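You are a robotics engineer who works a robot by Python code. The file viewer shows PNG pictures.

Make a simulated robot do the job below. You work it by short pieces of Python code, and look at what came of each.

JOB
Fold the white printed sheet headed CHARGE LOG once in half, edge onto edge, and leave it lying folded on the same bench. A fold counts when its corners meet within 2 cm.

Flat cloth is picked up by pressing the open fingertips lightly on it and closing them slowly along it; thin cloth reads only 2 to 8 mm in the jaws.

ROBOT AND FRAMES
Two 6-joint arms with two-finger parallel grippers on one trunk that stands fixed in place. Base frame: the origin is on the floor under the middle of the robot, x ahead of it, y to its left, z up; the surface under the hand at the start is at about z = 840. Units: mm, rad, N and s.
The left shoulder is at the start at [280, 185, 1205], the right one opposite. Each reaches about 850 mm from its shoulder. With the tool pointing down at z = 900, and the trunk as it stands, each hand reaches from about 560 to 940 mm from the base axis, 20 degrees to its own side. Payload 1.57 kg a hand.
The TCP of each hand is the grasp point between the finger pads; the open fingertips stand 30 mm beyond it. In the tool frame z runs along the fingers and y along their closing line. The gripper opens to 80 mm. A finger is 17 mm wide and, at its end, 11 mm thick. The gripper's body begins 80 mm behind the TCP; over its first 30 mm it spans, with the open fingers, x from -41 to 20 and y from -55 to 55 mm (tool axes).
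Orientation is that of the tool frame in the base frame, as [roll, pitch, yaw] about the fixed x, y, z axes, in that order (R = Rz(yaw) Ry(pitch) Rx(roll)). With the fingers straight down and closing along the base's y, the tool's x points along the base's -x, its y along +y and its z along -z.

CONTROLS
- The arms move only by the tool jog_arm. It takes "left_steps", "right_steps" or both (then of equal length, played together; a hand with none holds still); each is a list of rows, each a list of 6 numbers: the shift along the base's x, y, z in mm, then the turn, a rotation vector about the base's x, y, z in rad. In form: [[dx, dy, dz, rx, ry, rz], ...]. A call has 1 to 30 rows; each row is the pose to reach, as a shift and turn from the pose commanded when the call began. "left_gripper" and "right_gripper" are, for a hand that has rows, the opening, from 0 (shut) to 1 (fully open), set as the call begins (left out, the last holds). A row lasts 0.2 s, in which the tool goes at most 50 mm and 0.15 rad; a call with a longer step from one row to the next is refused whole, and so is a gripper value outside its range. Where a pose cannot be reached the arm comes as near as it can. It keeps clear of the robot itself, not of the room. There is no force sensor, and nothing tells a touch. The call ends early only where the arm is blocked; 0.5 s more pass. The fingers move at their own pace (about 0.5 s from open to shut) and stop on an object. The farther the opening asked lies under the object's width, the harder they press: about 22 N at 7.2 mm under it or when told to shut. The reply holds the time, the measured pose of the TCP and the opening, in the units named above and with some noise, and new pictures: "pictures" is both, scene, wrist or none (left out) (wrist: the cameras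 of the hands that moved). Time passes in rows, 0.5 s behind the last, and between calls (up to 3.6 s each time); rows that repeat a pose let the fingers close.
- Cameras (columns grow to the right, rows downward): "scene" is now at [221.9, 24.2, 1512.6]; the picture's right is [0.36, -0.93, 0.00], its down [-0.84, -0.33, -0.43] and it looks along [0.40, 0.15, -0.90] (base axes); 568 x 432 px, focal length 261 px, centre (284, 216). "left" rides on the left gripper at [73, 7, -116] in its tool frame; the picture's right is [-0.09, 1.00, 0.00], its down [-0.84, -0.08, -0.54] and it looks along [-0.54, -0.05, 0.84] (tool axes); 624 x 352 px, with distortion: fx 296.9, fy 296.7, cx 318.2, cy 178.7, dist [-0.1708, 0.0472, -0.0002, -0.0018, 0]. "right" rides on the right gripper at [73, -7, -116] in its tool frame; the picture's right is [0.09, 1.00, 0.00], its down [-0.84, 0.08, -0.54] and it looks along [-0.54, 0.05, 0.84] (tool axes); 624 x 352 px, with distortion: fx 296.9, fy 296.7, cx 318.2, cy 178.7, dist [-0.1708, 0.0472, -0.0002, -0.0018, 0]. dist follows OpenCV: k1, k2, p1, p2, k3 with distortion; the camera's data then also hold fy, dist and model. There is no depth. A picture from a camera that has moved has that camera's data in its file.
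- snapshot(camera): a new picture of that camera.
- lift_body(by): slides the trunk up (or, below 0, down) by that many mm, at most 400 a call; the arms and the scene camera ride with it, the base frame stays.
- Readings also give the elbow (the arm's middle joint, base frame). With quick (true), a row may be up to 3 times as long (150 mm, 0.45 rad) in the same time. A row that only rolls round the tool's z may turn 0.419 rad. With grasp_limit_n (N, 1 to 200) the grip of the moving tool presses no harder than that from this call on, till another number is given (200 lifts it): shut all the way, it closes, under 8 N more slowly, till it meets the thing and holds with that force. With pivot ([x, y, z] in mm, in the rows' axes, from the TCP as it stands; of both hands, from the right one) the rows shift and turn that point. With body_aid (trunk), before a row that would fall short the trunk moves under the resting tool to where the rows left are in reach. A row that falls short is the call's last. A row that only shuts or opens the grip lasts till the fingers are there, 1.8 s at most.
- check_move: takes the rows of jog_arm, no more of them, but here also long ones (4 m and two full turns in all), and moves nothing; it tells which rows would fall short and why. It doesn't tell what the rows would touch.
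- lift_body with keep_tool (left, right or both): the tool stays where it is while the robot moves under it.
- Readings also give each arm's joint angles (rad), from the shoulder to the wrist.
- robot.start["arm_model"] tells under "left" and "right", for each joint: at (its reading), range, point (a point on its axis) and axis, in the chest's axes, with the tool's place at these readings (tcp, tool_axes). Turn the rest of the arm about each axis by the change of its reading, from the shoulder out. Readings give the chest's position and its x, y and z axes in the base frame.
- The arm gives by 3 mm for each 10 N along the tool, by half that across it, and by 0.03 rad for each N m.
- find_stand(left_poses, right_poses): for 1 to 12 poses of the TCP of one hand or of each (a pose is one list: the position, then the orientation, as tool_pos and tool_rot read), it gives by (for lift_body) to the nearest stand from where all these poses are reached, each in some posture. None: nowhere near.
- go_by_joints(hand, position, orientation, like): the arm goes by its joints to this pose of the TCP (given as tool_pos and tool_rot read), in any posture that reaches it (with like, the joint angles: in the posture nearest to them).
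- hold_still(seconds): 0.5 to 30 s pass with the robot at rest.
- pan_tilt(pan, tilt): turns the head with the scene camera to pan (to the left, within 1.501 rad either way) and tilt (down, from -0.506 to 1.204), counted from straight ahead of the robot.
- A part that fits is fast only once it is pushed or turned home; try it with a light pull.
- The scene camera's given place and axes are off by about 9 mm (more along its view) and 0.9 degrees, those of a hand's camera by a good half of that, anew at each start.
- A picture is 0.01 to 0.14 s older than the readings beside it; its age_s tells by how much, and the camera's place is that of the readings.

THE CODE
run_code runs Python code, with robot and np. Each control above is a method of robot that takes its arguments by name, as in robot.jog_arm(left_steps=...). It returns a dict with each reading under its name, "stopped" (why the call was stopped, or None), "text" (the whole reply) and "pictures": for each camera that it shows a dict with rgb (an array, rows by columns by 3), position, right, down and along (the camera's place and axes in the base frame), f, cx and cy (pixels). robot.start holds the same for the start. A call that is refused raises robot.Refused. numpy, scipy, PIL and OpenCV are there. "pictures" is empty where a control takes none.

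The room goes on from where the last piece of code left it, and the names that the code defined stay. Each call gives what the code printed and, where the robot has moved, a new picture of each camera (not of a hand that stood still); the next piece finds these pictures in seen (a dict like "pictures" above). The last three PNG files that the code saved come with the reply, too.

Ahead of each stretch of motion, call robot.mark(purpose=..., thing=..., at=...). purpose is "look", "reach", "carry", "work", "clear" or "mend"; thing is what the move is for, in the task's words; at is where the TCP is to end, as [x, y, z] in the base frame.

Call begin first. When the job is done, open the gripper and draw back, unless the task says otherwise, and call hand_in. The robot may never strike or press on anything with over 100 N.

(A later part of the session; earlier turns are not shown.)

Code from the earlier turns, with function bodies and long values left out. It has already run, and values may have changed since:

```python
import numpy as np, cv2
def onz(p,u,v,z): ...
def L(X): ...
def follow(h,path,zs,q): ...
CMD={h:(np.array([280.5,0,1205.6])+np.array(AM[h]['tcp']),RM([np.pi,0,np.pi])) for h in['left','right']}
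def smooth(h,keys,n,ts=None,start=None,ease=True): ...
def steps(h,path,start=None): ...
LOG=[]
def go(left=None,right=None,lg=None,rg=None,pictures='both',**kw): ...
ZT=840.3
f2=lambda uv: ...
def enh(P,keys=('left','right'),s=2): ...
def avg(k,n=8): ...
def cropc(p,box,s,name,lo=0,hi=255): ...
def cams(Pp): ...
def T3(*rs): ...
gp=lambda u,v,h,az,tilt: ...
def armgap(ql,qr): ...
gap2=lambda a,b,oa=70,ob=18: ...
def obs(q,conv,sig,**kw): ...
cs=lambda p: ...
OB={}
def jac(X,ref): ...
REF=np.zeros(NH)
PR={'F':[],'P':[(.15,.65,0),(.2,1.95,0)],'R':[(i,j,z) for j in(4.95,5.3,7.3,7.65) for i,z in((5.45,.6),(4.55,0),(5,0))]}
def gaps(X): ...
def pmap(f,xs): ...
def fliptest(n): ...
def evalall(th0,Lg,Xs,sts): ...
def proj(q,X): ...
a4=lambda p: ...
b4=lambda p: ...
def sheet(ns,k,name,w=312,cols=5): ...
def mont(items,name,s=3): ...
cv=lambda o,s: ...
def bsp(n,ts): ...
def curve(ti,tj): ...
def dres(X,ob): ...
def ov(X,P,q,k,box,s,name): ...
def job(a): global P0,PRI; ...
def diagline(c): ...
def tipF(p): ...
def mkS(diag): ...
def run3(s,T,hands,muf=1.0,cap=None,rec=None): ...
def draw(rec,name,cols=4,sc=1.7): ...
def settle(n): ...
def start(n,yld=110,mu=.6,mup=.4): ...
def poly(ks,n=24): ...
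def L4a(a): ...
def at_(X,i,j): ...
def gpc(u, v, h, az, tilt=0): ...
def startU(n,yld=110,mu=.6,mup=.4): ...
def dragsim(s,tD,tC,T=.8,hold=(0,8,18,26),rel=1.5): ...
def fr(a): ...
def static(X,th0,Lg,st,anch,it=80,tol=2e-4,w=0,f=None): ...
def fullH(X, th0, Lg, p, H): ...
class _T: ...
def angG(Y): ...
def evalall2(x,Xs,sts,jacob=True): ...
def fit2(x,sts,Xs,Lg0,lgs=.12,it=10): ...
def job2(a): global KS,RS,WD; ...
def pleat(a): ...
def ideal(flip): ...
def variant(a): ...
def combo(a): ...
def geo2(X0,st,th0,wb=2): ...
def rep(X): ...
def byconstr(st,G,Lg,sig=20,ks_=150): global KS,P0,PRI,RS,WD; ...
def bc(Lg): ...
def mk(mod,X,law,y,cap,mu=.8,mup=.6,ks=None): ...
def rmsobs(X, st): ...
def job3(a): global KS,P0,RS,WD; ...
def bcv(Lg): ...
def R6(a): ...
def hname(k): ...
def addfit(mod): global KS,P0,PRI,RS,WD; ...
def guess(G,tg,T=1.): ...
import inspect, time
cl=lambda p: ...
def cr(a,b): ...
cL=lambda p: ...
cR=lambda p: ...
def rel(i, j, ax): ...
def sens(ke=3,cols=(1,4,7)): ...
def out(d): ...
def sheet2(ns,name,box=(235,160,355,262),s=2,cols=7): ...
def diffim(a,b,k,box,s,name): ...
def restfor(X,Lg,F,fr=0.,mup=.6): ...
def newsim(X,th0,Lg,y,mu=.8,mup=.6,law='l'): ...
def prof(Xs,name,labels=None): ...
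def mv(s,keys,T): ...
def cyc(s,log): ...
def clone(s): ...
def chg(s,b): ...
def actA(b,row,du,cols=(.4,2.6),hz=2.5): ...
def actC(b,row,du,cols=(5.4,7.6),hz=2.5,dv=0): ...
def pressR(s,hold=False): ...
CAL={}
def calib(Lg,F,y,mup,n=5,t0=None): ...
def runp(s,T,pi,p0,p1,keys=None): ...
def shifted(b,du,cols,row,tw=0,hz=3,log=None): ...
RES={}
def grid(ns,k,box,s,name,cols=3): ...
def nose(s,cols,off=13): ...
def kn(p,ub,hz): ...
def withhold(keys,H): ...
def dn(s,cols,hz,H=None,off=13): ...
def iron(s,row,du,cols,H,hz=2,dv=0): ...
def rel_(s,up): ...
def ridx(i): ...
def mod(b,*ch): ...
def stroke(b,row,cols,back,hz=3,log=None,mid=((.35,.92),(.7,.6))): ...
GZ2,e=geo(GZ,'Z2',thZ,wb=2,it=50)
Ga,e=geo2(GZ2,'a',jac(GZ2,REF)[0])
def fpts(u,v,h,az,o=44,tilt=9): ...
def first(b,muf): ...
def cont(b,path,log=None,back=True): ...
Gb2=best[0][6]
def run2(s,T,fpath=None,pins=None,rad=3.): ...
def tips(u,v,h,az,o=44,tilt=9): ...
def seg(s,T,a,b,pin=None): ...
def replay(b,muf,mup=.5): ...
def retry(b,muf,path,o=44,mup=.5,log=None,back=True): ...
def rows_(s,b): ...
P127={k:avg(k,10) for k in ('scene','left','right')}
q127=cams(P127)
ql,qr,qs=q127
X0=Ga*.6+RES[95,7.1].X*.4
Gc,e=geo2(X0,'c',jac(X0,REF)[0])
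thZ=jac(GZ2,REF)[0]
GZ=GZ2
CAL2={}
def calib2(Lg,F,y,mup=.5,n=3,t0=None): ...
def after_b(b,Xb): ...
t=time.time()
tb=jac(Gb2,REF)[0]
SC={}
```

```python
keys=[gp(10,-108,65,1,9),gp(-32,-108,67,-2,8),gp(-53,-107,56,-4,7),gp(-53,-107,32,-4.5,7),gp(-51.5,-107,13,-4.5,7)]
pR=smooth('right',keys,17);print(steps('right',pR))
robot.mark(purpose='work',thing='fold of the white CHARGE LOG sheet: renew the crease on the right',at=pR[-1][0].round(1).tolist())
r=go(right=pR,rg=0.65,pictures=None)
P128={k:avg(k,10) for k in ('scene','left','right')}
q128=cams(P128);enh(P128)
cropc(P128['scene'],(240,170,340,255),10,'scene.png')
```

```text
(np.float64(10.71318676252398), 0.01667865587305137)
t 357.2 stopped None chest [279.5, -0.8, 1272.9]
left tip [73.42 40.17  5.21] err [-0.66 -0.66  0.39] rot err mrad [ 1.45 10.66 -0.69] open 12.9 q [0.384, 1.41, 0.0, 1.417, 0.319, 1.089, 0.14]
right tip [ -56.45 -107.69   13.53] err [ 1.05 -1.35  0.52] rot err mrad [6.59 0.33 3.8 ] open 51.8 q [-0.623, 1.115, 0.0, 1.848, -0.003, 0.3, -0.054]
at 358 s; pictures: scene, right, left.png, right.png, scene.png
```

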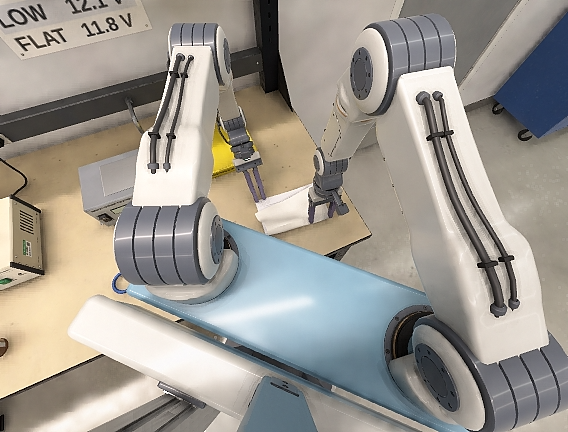

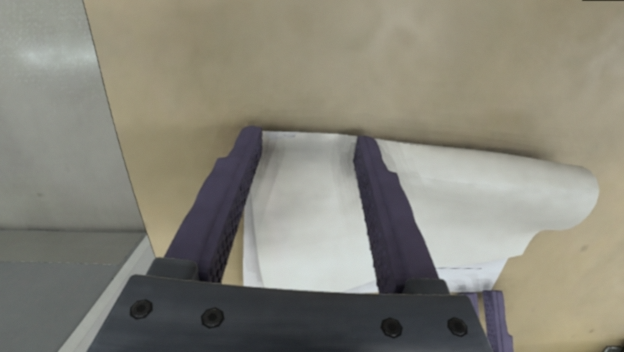

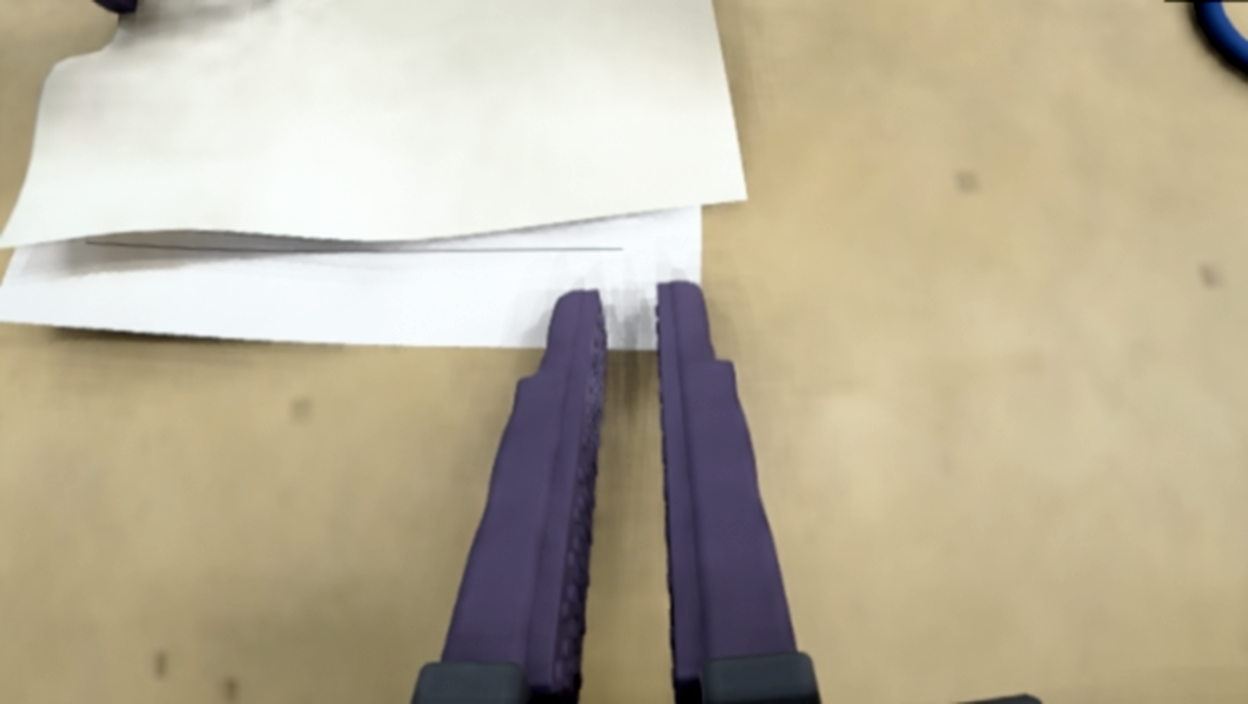

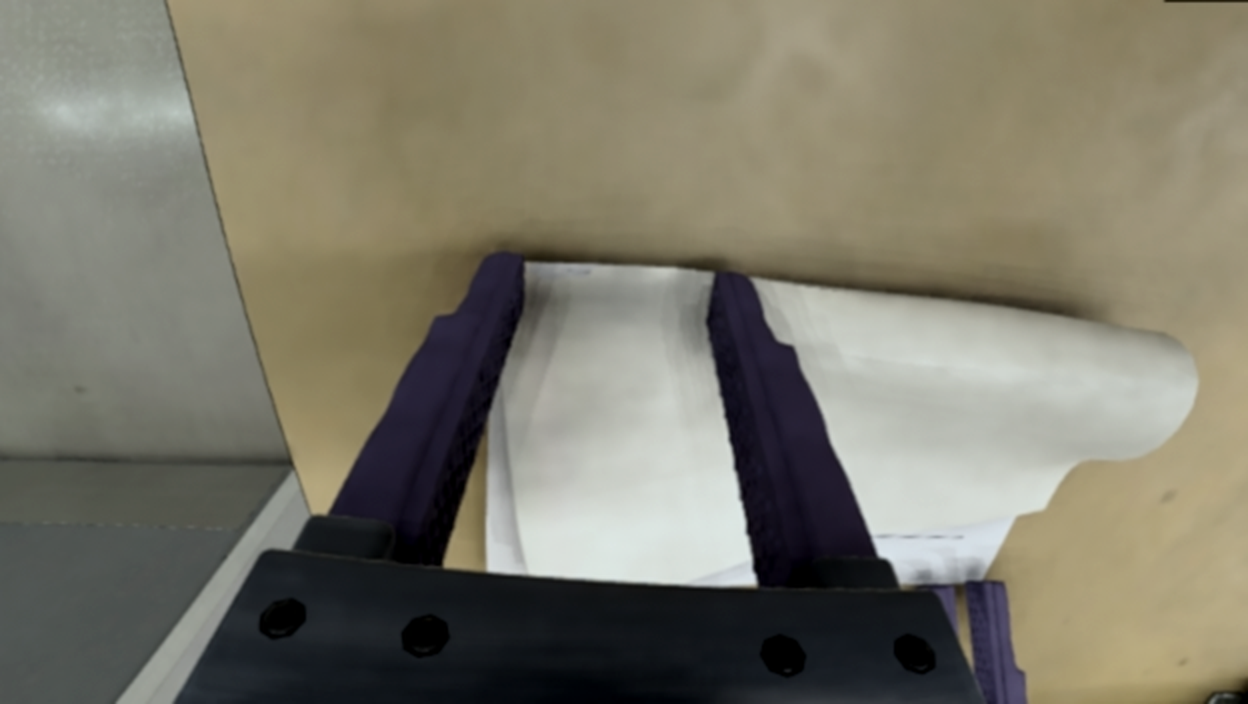

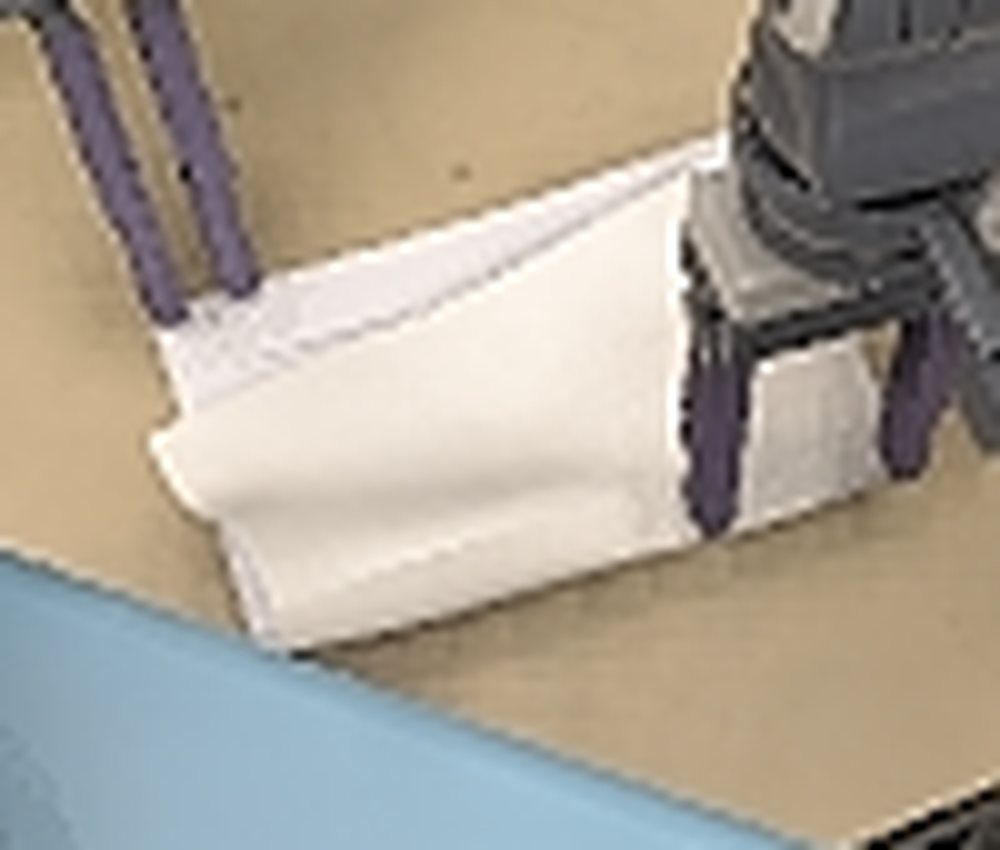

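```python
ql,qr,qs=q128
cropc(P128['right'],(230,100,624,310),4,'right.png',110,240)
OB['d']=obs(ql,f2,1.2,D=(747,199),tf=[(5,248),(80,235),(170,229),(280,235),(370,240),(460,235),(560,223),(660,210)],tl=[(715,20),(728,100),(740,165)],tr=[(118,28),(100,51),(60,63),(45,85),(35,130),(25,180),(8,225)],bf=[(10,322),(100,330),(250,341),(400,346),(500,348),(630,350)],br=[(12,255),(3,280)],bl=[(701,230)])\
 +obs(qr,f2,1.3,D=(1046,509),tl=[(1180,341),(1198,380),(1185,425),(1155,451),(1120,460),(1082,462),(1060,483)],si=[(540,262),(620,264),(700,269),(780,281),(900,292),(1000,305),(1100,322)],tr=[(503,420),(512,490),(523,560)],br=[(488,450),(486,550)],tf=[(705,579),(745,566),(890,533),(950,525),(1020,514)],bl=[(1005,540),(992,565)])\
 +obs(qs,cs,2.2,D=(148,437),tf=[(220,405),(320,355),(420,310),(520,262),(620,212),(690,178)],bf=[(300,272),(450,225),(570,185),(700,140)],si=[(350,640),(500,597),(650,552),(800,508),(870,485)],tl=[(175,490),(205,520)])
PR['d']=[(0.2,.3,0),(0.2,1.1,0),(5.6,7.7,12),(5.6,5.4,12)]
Gd,e=geo2(Gc*.5+Gb2*.5,'d',jac(Gc*.5+Gb2*.5,REF)[0]);print(e);rep(Gd)
prof([Gc,Gd],'m.png')
```

```text
0.8947316255975991
D-A [-45.  17.   0.] 48  C-B [-13.  21.  18.] 31 hmax 47
r2    7    4    2    1    2    1    1    0 |d  -2  -4  -2  -1  -3  -1  -3   0 |c   3   1   1   4   5   4   1
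r3    3    1    1    1    1   -1   -2   -4 |d  -7  -2  -1  -3  -4  -5  -3  -1 |c   5   2   2   3   7   6   3
r4    1    3    1    1    1    3    3   -2 |d   1  -4  -4  -3  -3  -3  -7 -11 |c   3   3   3   3   5   6   7
r5   90   98  107  116  124  131  136  145 |d   9   9   9   9   8   0   2   9 |c  -6  -6  -7  -7  -7   0  -1
r6   59   51   42   37   34   38   51   65 |d  -3  -3   1   4   6  20  31 -22 |c   2   3  -1  -4 -12 -14 -19
r7   64   74   56   60   59   44   16   -1 |d  10 -25  10   5  -2 -10 -47 -38 |c  -7  20  -6  -2   6  15  -2
r8    3   -4   -9   -7  -14  -16   -4   16 |d -35   2   8 -12 -12 -29  -9  25 |c   0  26  -8   6   8   2 -22
r9  -16  -12   -5  -25  -23  -30  -35  -50 |d   8  17 -41 -10 -39 -17   3  26 |c  -5  19  14   4  16   7  -7
[[84, 57, 0], [56, 59, 0], [28, 62, 0], [0, 64, 3], [-27, 66, 8], [-55, 69, 10], [-52, 66, 38], [-26, 65, 47], [-6, 67, 28], [11, 69, 6], [38, 73, 0]]
[[79, 3, 0], [51, 5, 0], [23, 8, 1], [-4, 10, 2], [-32, 13, 4], [-60, 15, 5], [-52, 13, 32], [-26, 12, 43], [-3, 14, 28], [21, 17, 14], [45, 20, 1]]
[[74, -51, 1], [46, -48, 1], [19, -46, 1], [-9, -43, 2], [-37, -41, 2], [-65, -38, 1], [-51, -41, 25], [-25, -42, 35], [-4, -38, 16], [21, -36, 4], [48, -34, 6]]
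[[69, -104, 8], [42, -102, 7], [14, -99, 6], [-14, -97, 5], [-42, -95, 2], [-69, -93, -1], [-53, -94, 22], [-25, -95, 23], [-2, -92, 7], [25, -89, 8], [45, -83, 27]]
[[64, -157, 18], [37, -155, 16], [9, -152, 15], [-19, -150, 13], [-47, -148, 9], [-73, -147, 0], [-54, -148, 20], [-26, -146, 18], [-1, -140, 29], [27, -141, 25], [52, -136, 36]]
at 358 s; pictures: right.png, m.png
```

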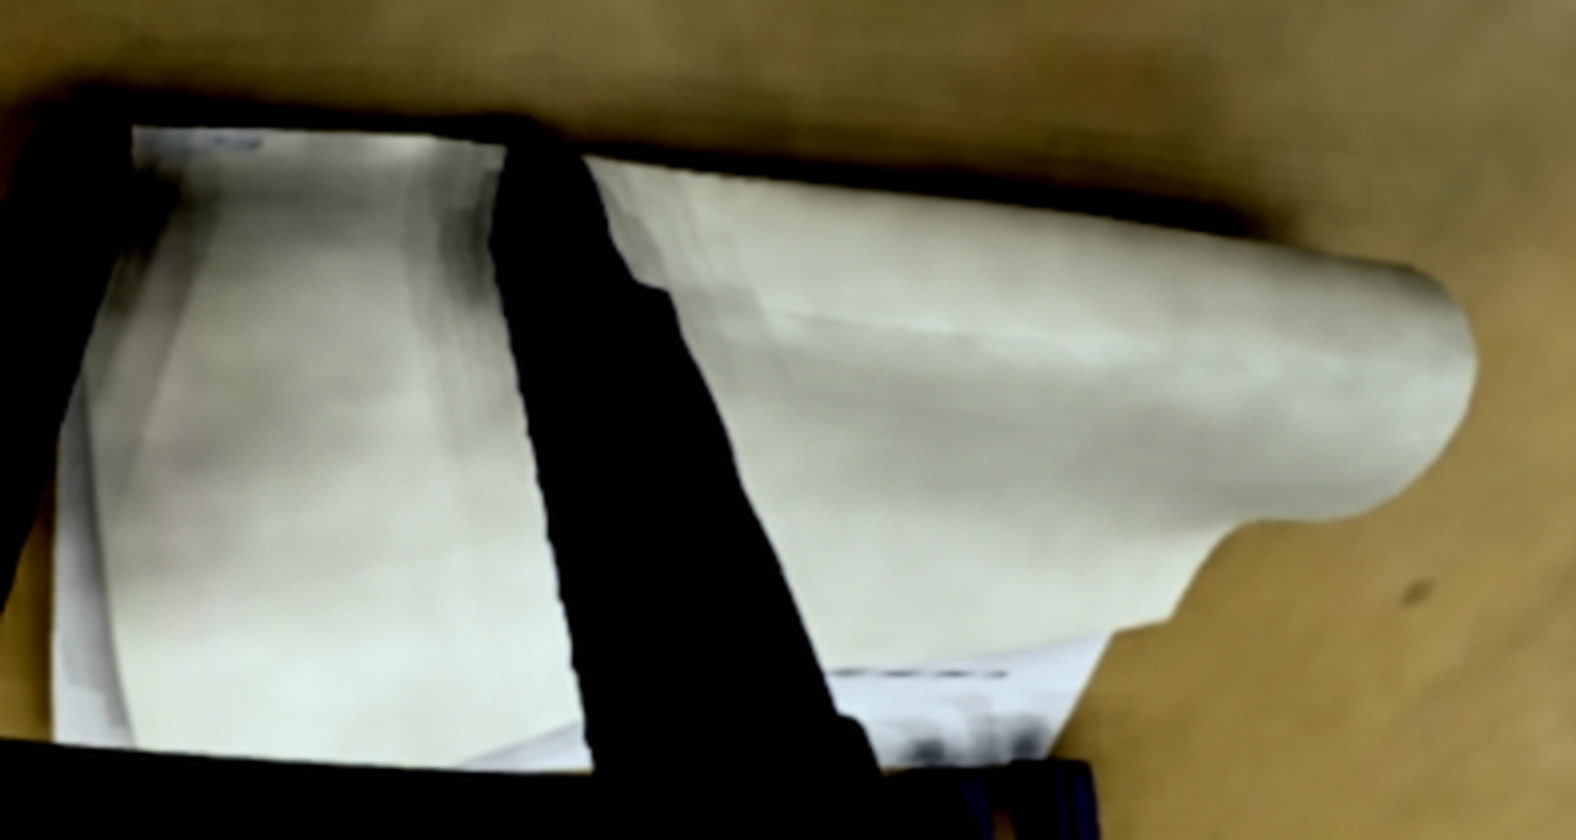

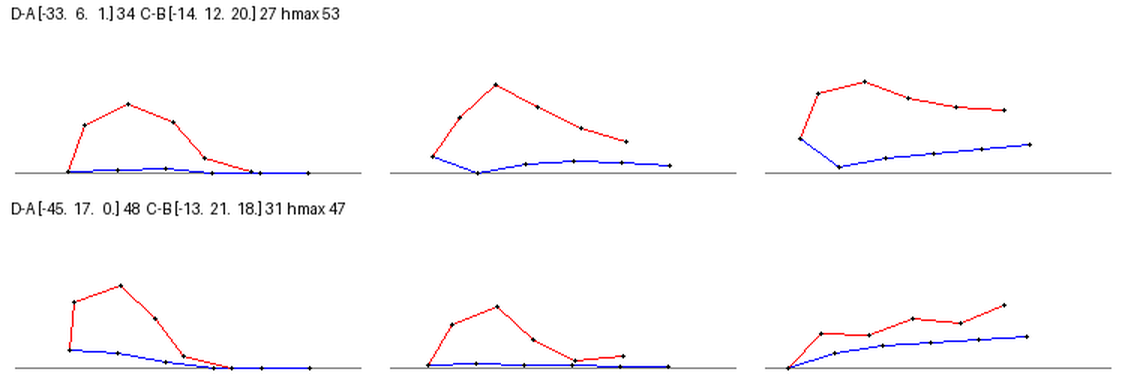

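```python
qR=np.array(LOG[-1]['right_joint angles']);qL=np.array(LOG[-1]['left_joint angles'])
keys=[gp(80,41,24,2,45),gp(45,38,62,0,47),gp(-25,34,76,-3,50),gp(-60,32,60,-4.5,50),gp(-60,31,38,-4.5,50),gp(-53,30.5,23,-4.5,50)]
pL=smooth('left',keys,21);print(steps('left',pL),[round(gap2(p,CMD['right'],50,52)) for p in pL],min(armgap(q_,qR) for q_,e in follow('left',pL,1274.5,qL)))
if min(gap2(p,CMD['right'],50,52) for p in pL)>22:
    robot.mark(purpose='work',thing='fold of the white CHARGE LOG sheet: roll its left part onto the middle line',at=pL[-1][0].round(1).tolist())
    r=go(left=pL[:3],pictures=None);r=go(left=pL[3:],lg=0.62,pictures=None)
    P129={k:avg(k,10) for k in ('scene','left','right')}
    q129=cams(P129);enh(P129)
    cropc(P129['scene'],(240,170,340,255),10,'scene.png')
```

```text
(np.float64(14.486446755660028), 0.014786418775901955) [114, 113, 113, 111, 104, 94, 85, 76, 68, 60, 54, 50, 47, 39, 32, 29, 28, 28, 27, 27, 29] 173.24415146833192
t 358.8 stopped None chest [279.8, -0.7, 1272.8]
left tip [73.99 39.92 27.9 ] err [ 0.65 -0.81 -0.66] rot err mrad [2.53 0.13 3.18] open 12.4 q [0.382, 1.342, 0.0, 1.482, 0.318, 1.084, 0.145]
right tip [ -56.4  -107.9    13.43] err [ 1.12 -1.56  0.42] rot err mrad [6.66 1.32 3.79] open 51.8 q [-0.623, 1.115, 0.0, 1.85, -0.007, 0.3, -0.051]
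t 362.9 stopped None chest [279.8, -0.8, 1272.8]
left tip [-58.28  31.99  23.3 ] err [0.67 0.76 0.32] rot err mrad [ 9.31 -1.36 -3.57] open 49.5 q [0.182, 1.33, 0.0, 1.819, 0.485, 0.867, 0.009]
right tip [ -56.4  -107.9    13.23] err [ 1.12 -1.56  0.22] rot err mrad [6.66 1.32 3.79] open 51.8 q [-0.623, 1.115, 0.0, 1.85, -0.005, 0.298, -0.051]
at 363 s; pictures: scene, left, left.png, right.png, scene.png
```

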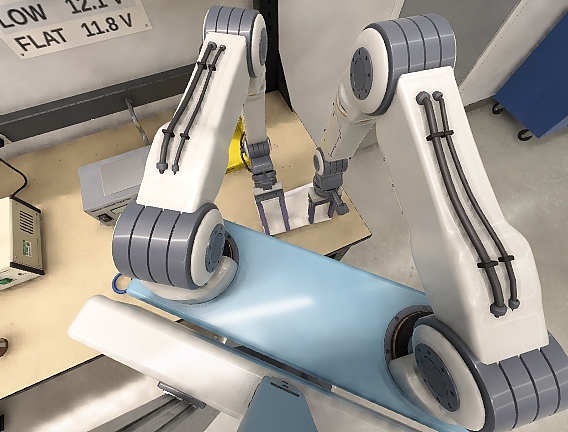

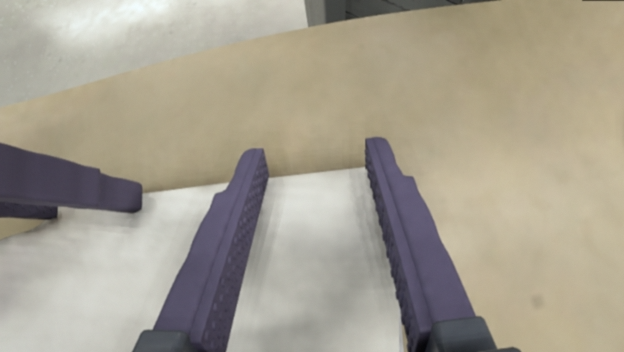

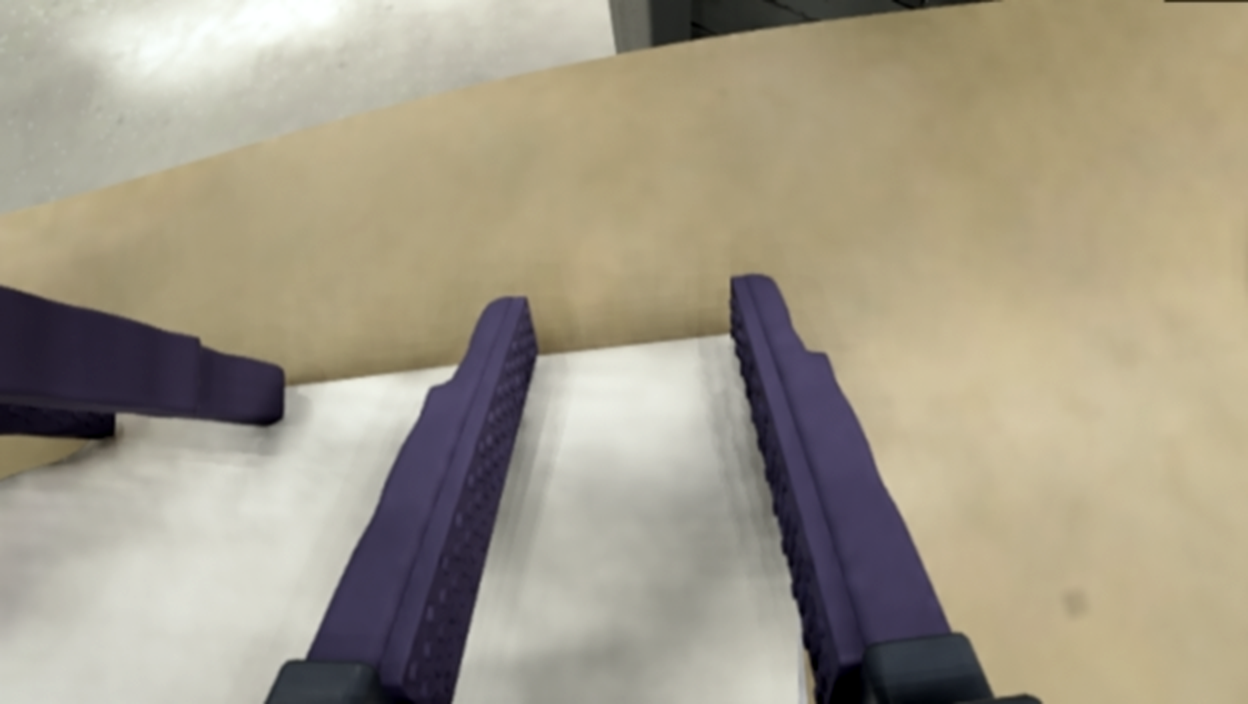

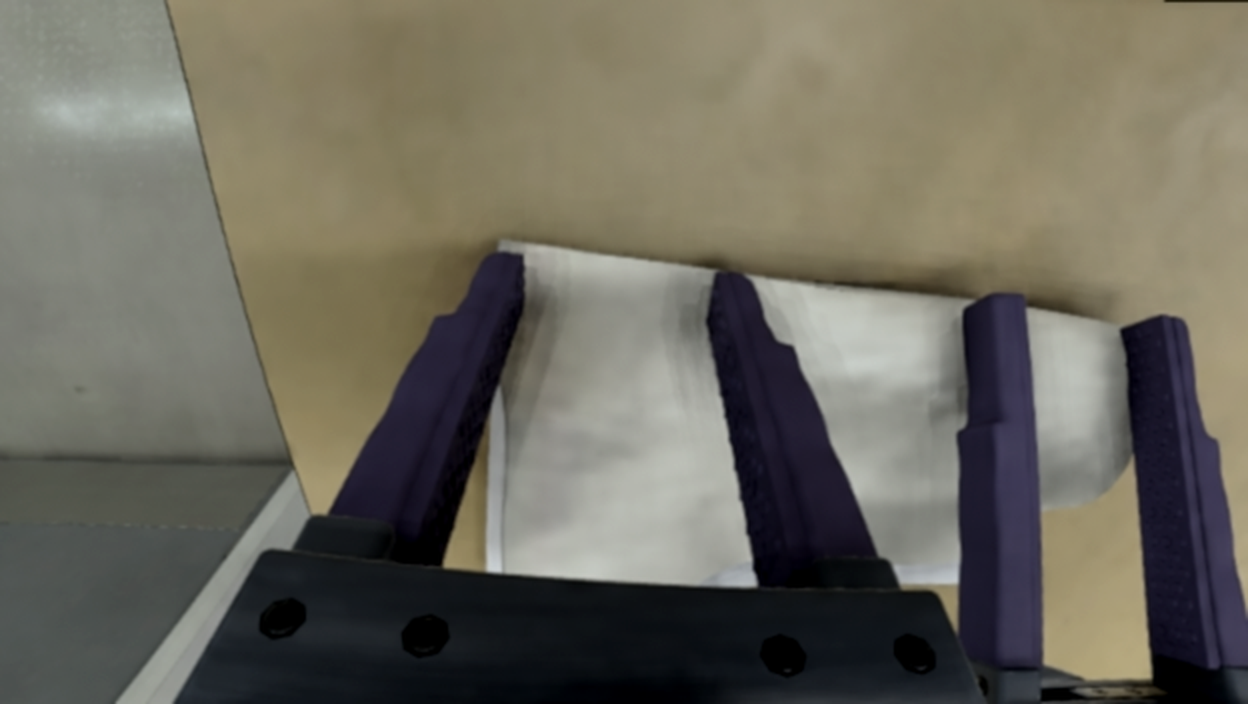

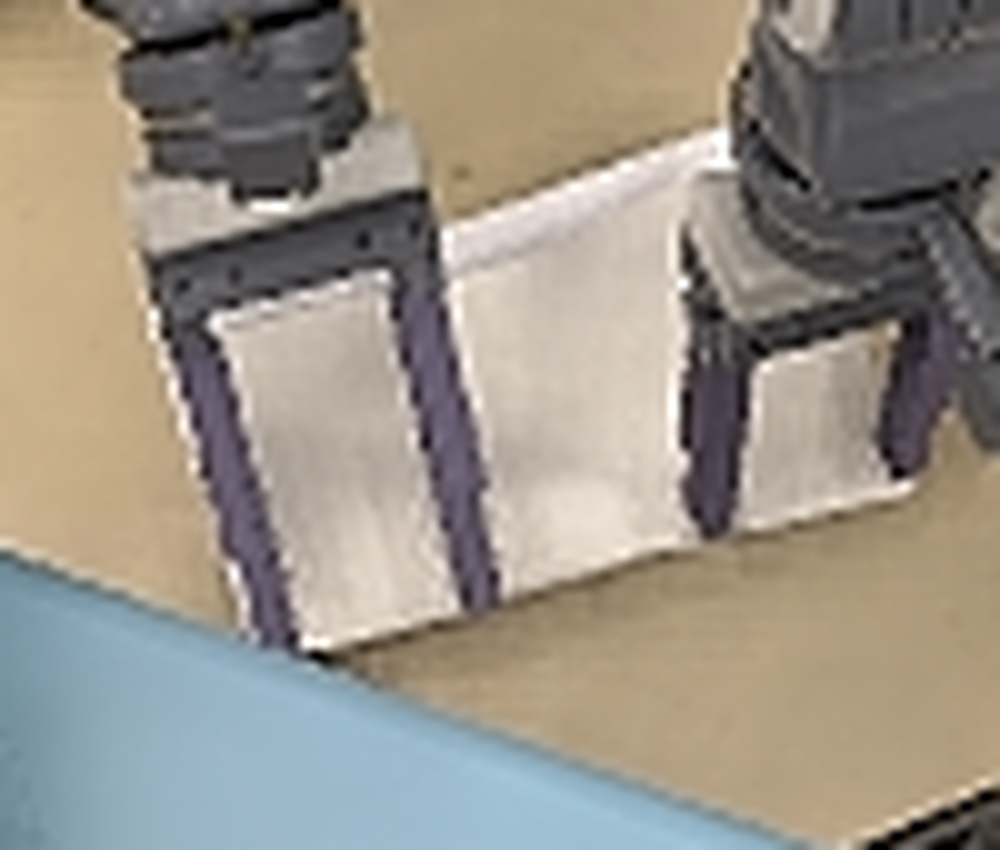

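```python
ql,qr,qs=q129
for p in ((300,384),(400,371),(540,353),(640,343),(725,334)): print('l',np.round(L(onz(ql,*f2(p),ZT+2)),1),np.round(L(onz(ql,*f2(p),ZT+10)),1))
for p in ((500,239),(600,252),(700,266),(800,282),(950,297),(1050,311),(1115,322)): print('r',np.round(L(onz(qr,*f2(p),ZT+2)),1),np.round(L(onz(qr,*f2(p),ZT+10)),1))
for p in ((450,228),(600,172),(720,130)): print('bf',np.round(L(onz(qs,*cs(p),ZT+2)),1))
```

```text
l [-62.4 -74.3   2. ] [-59.4 -68.9  10. ]
l [-61.  -40.2   2. ] [-58.1 -36.5  10. ]
l [-59.3   3.2   2. ] [-56.5   4.8  10. ]
l [-57.3  32.4   2. ] [-54.6  32.6  10. ]
l [-55.8  57.    2. ] [-53.2  55.9  10. ]
r [ -68.7 -144.2    2. ] [ -70.8 -142.5   10. ]
r [ -64.9 -114.8    2. ] [ -67.2 -114.5   10. ]
r [-61.1 -84.9   2. ] [-63.6 -86.   10. ]
r [-56.8 -53.5   2. ] [-59.4 -56.   10. ]
r [-53.3  -1.9   2. ] [-56.1  -6.9  10. ]
r [-49.6  38.    2. ] [-52.6  31.2  10. ]
r [-46.2  67.2   2. ] [-49.4  59.   10. ]
bf [ 73.1 -43.9   2. ]
bf [ 74.4 -98.2   2. ]
bf [  74.5 -142.1    2. ]
at 363 s; pictures: none, as the robot has not moved
```

```python
tgL=gp(-46,30,10.0,-5,50);tgR=gp(-54.5,-107,3.3,-5,7)
pL=smooth('left',[tgL],6)+[tgL]*6;pR=smooth('right',[tgR],6)+[tgR]*6
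robot.mark(purpose='work',thing='fold of the white CHARGE LOG sheet: crease the middle line',at=tgL[0].round(1).tolist())
r=go(left=pL,right=pR,pictures=None)
P130={k:avg(k,10) for k in ('scene','left','right')}
q130=cams(P130);enh(P130)
cropc(P130['scene'],(240,170,340,255),10,'scene.png')
```

```text
t 365.5 stopped None chest [279.7, -0.7, 1272.8]
left tip [-53.57  30.77  10.13] err [-1.61 -0.    0.12] rot err mrad [ 9.37 -0.44 -2.85] open 49.5 q [0.182, 1.37, 0.0, 1.763, 0.471, 0.88, 0.016]
right tip [ -60.66 -106.65    4.02] err [-0.23 -0.37  0.72] rot err mrad [ 7.41 -1.8   5.41] open 51.8 q [-0.625, 1.14, 0.0, 1.843, 0.005, 0.281, -0.051]
at 366 s; pictures: scene, right, left, left.png, right.png, scene.png
```

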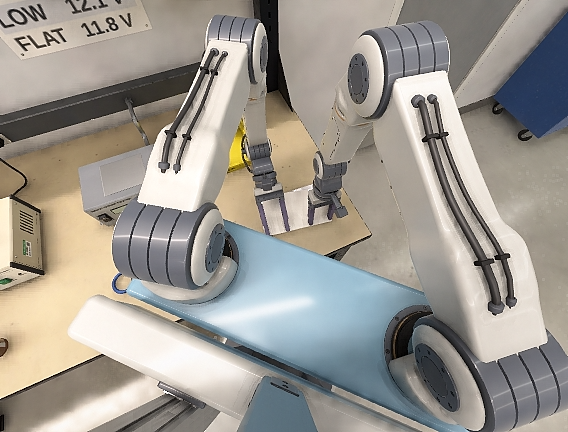

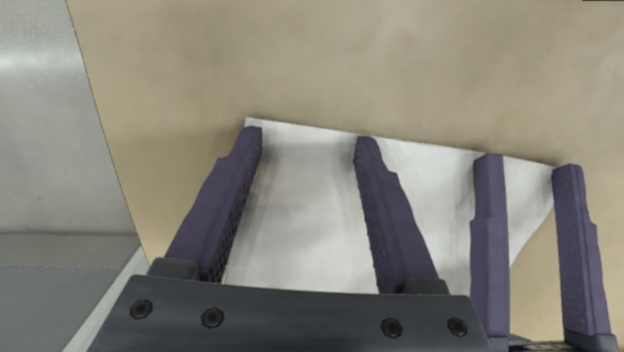

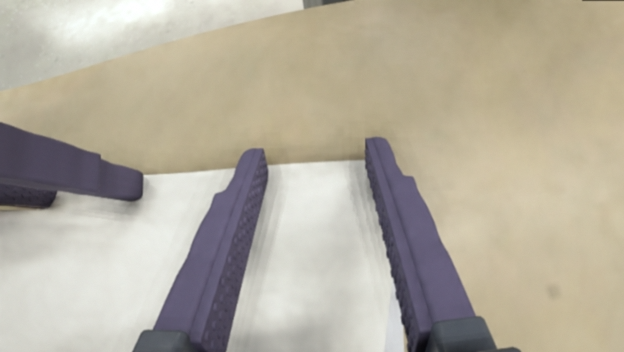

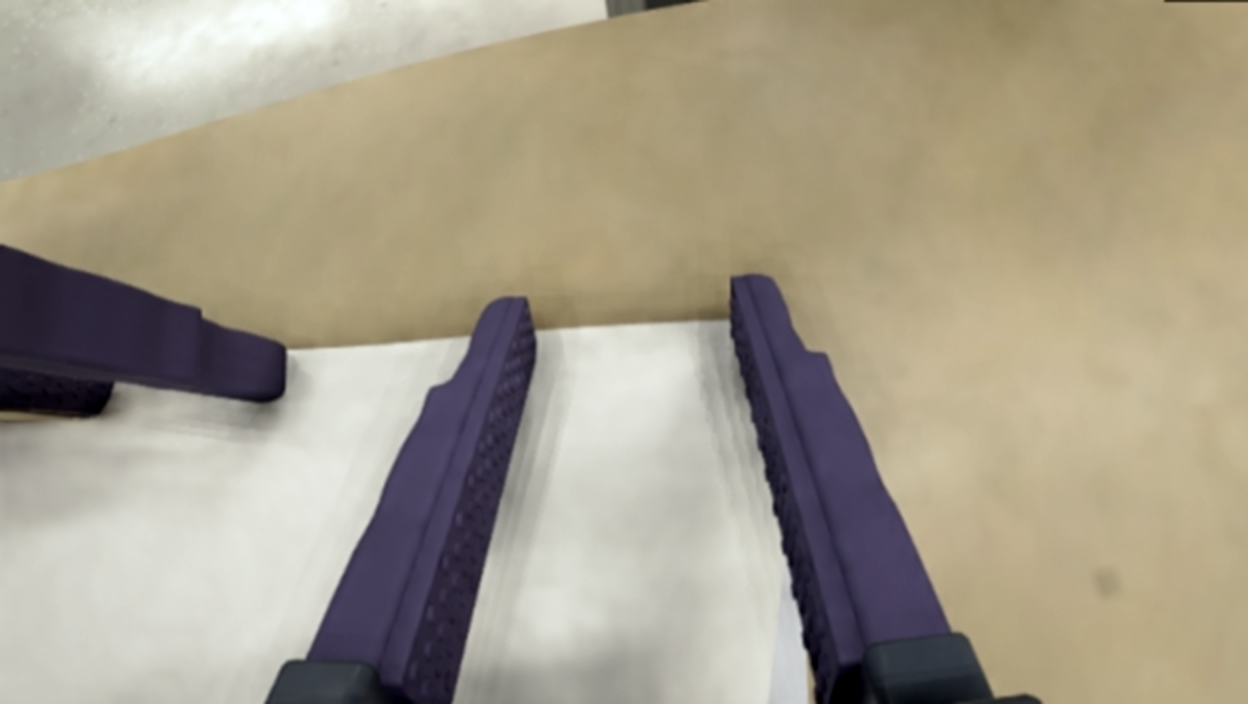

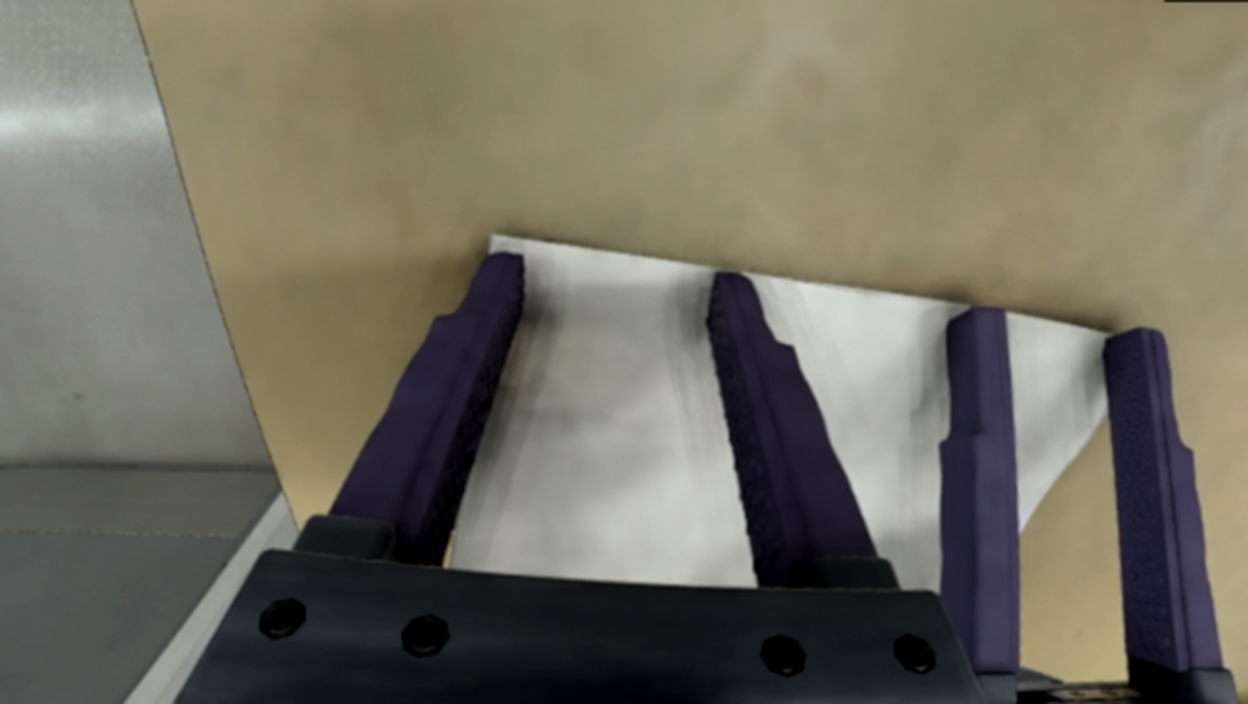

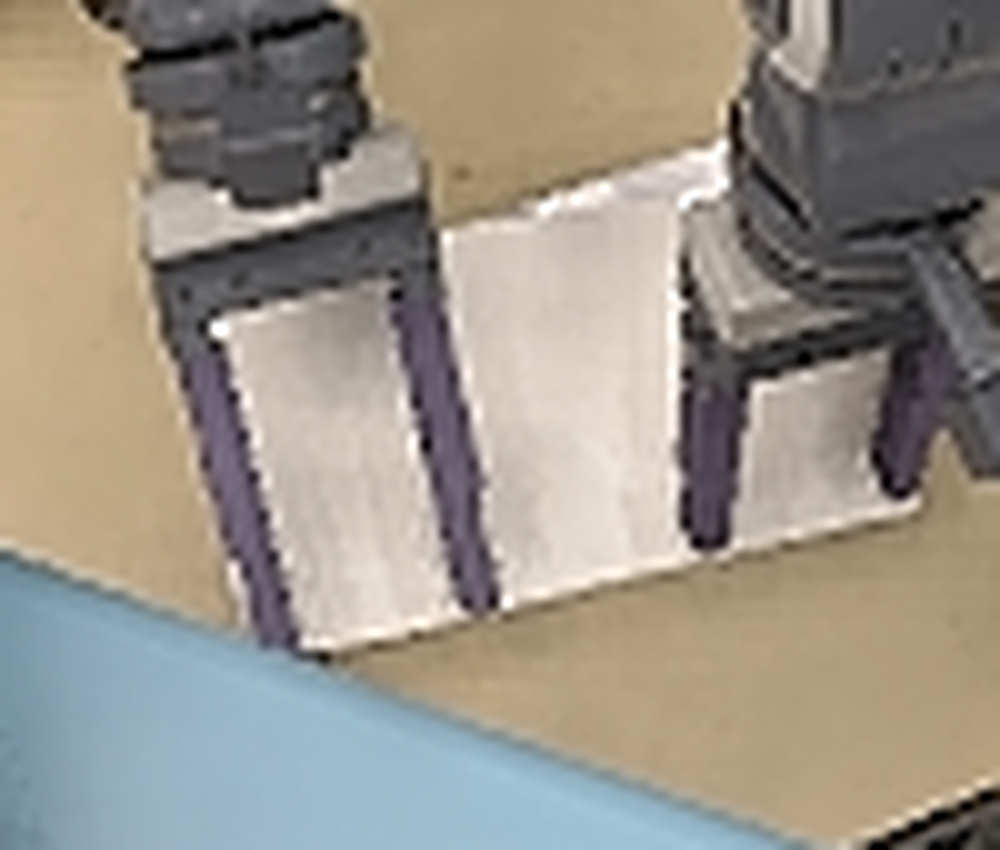

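```python
r=robot.hold_still(seconds=3)
upL=gp(5,34,80,-5,46);upR=gp(-20,-122,84,-4,9)
pL=smooth('left',[gp(-46,30,19,-5,50),gp(-46,30.5,38,-5,50),gp(-38,32,64,-5,49),upL],16,ts=[0,.25,.5,.75,1])
pR=smooth('right',[gp(-54.5,-107,12,-5,7),gp(-54.5,-107,32,-5,7),gp(-50,-111,60,-5,8),upR],16,ts=[0,.25,.5,.75,1])
print(min(gap2(a,b_,50,52) for a,b_ in zip(pL,pR)),steps('left',pL),steps('right',pR))
robot.mark(purpose='clear',thing='fold of the white CHARGE LOG sheet',at=upL[0].round(1).tolist())
r=go(left=pL,right=pR,pictures=None)
P131={k:avg(k,10) for k in ('scene','left','right')}
q131=cams(P131);enh(P131)
cropc(P131['scene'],(240,170,340,255),10,'scene.png')
```

```text
32.51245937254337 (np.float64(11.199120588546954), 0.012666704366762429) (np.float64(9.726714422588833), 0.006583189512953135)
t 372.4 stopped None chest [279.8, -0.8, 1272.8]
left tip [-3.17 35.35 79.56] err [-2.2   0.76 -0.44] rot err mrad [ 4.58 -0.24  1.59] open 49.5 q [0.248, 1.141, 0.0, 1.834, 0.361, 0.956, 0.087]
right tip [ -24.99 -122.54   85.7 ] err [ 1.17 -0.99  1.67] rot err mrad [1.96 5.8  5.62] open 51.8 q [-0.606, 0.974, 0.0, 1.754, -0.019, 0.574, -0.065]
at 372 s; pictures: scene, right, left, left.png, right.png, scene.png
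```

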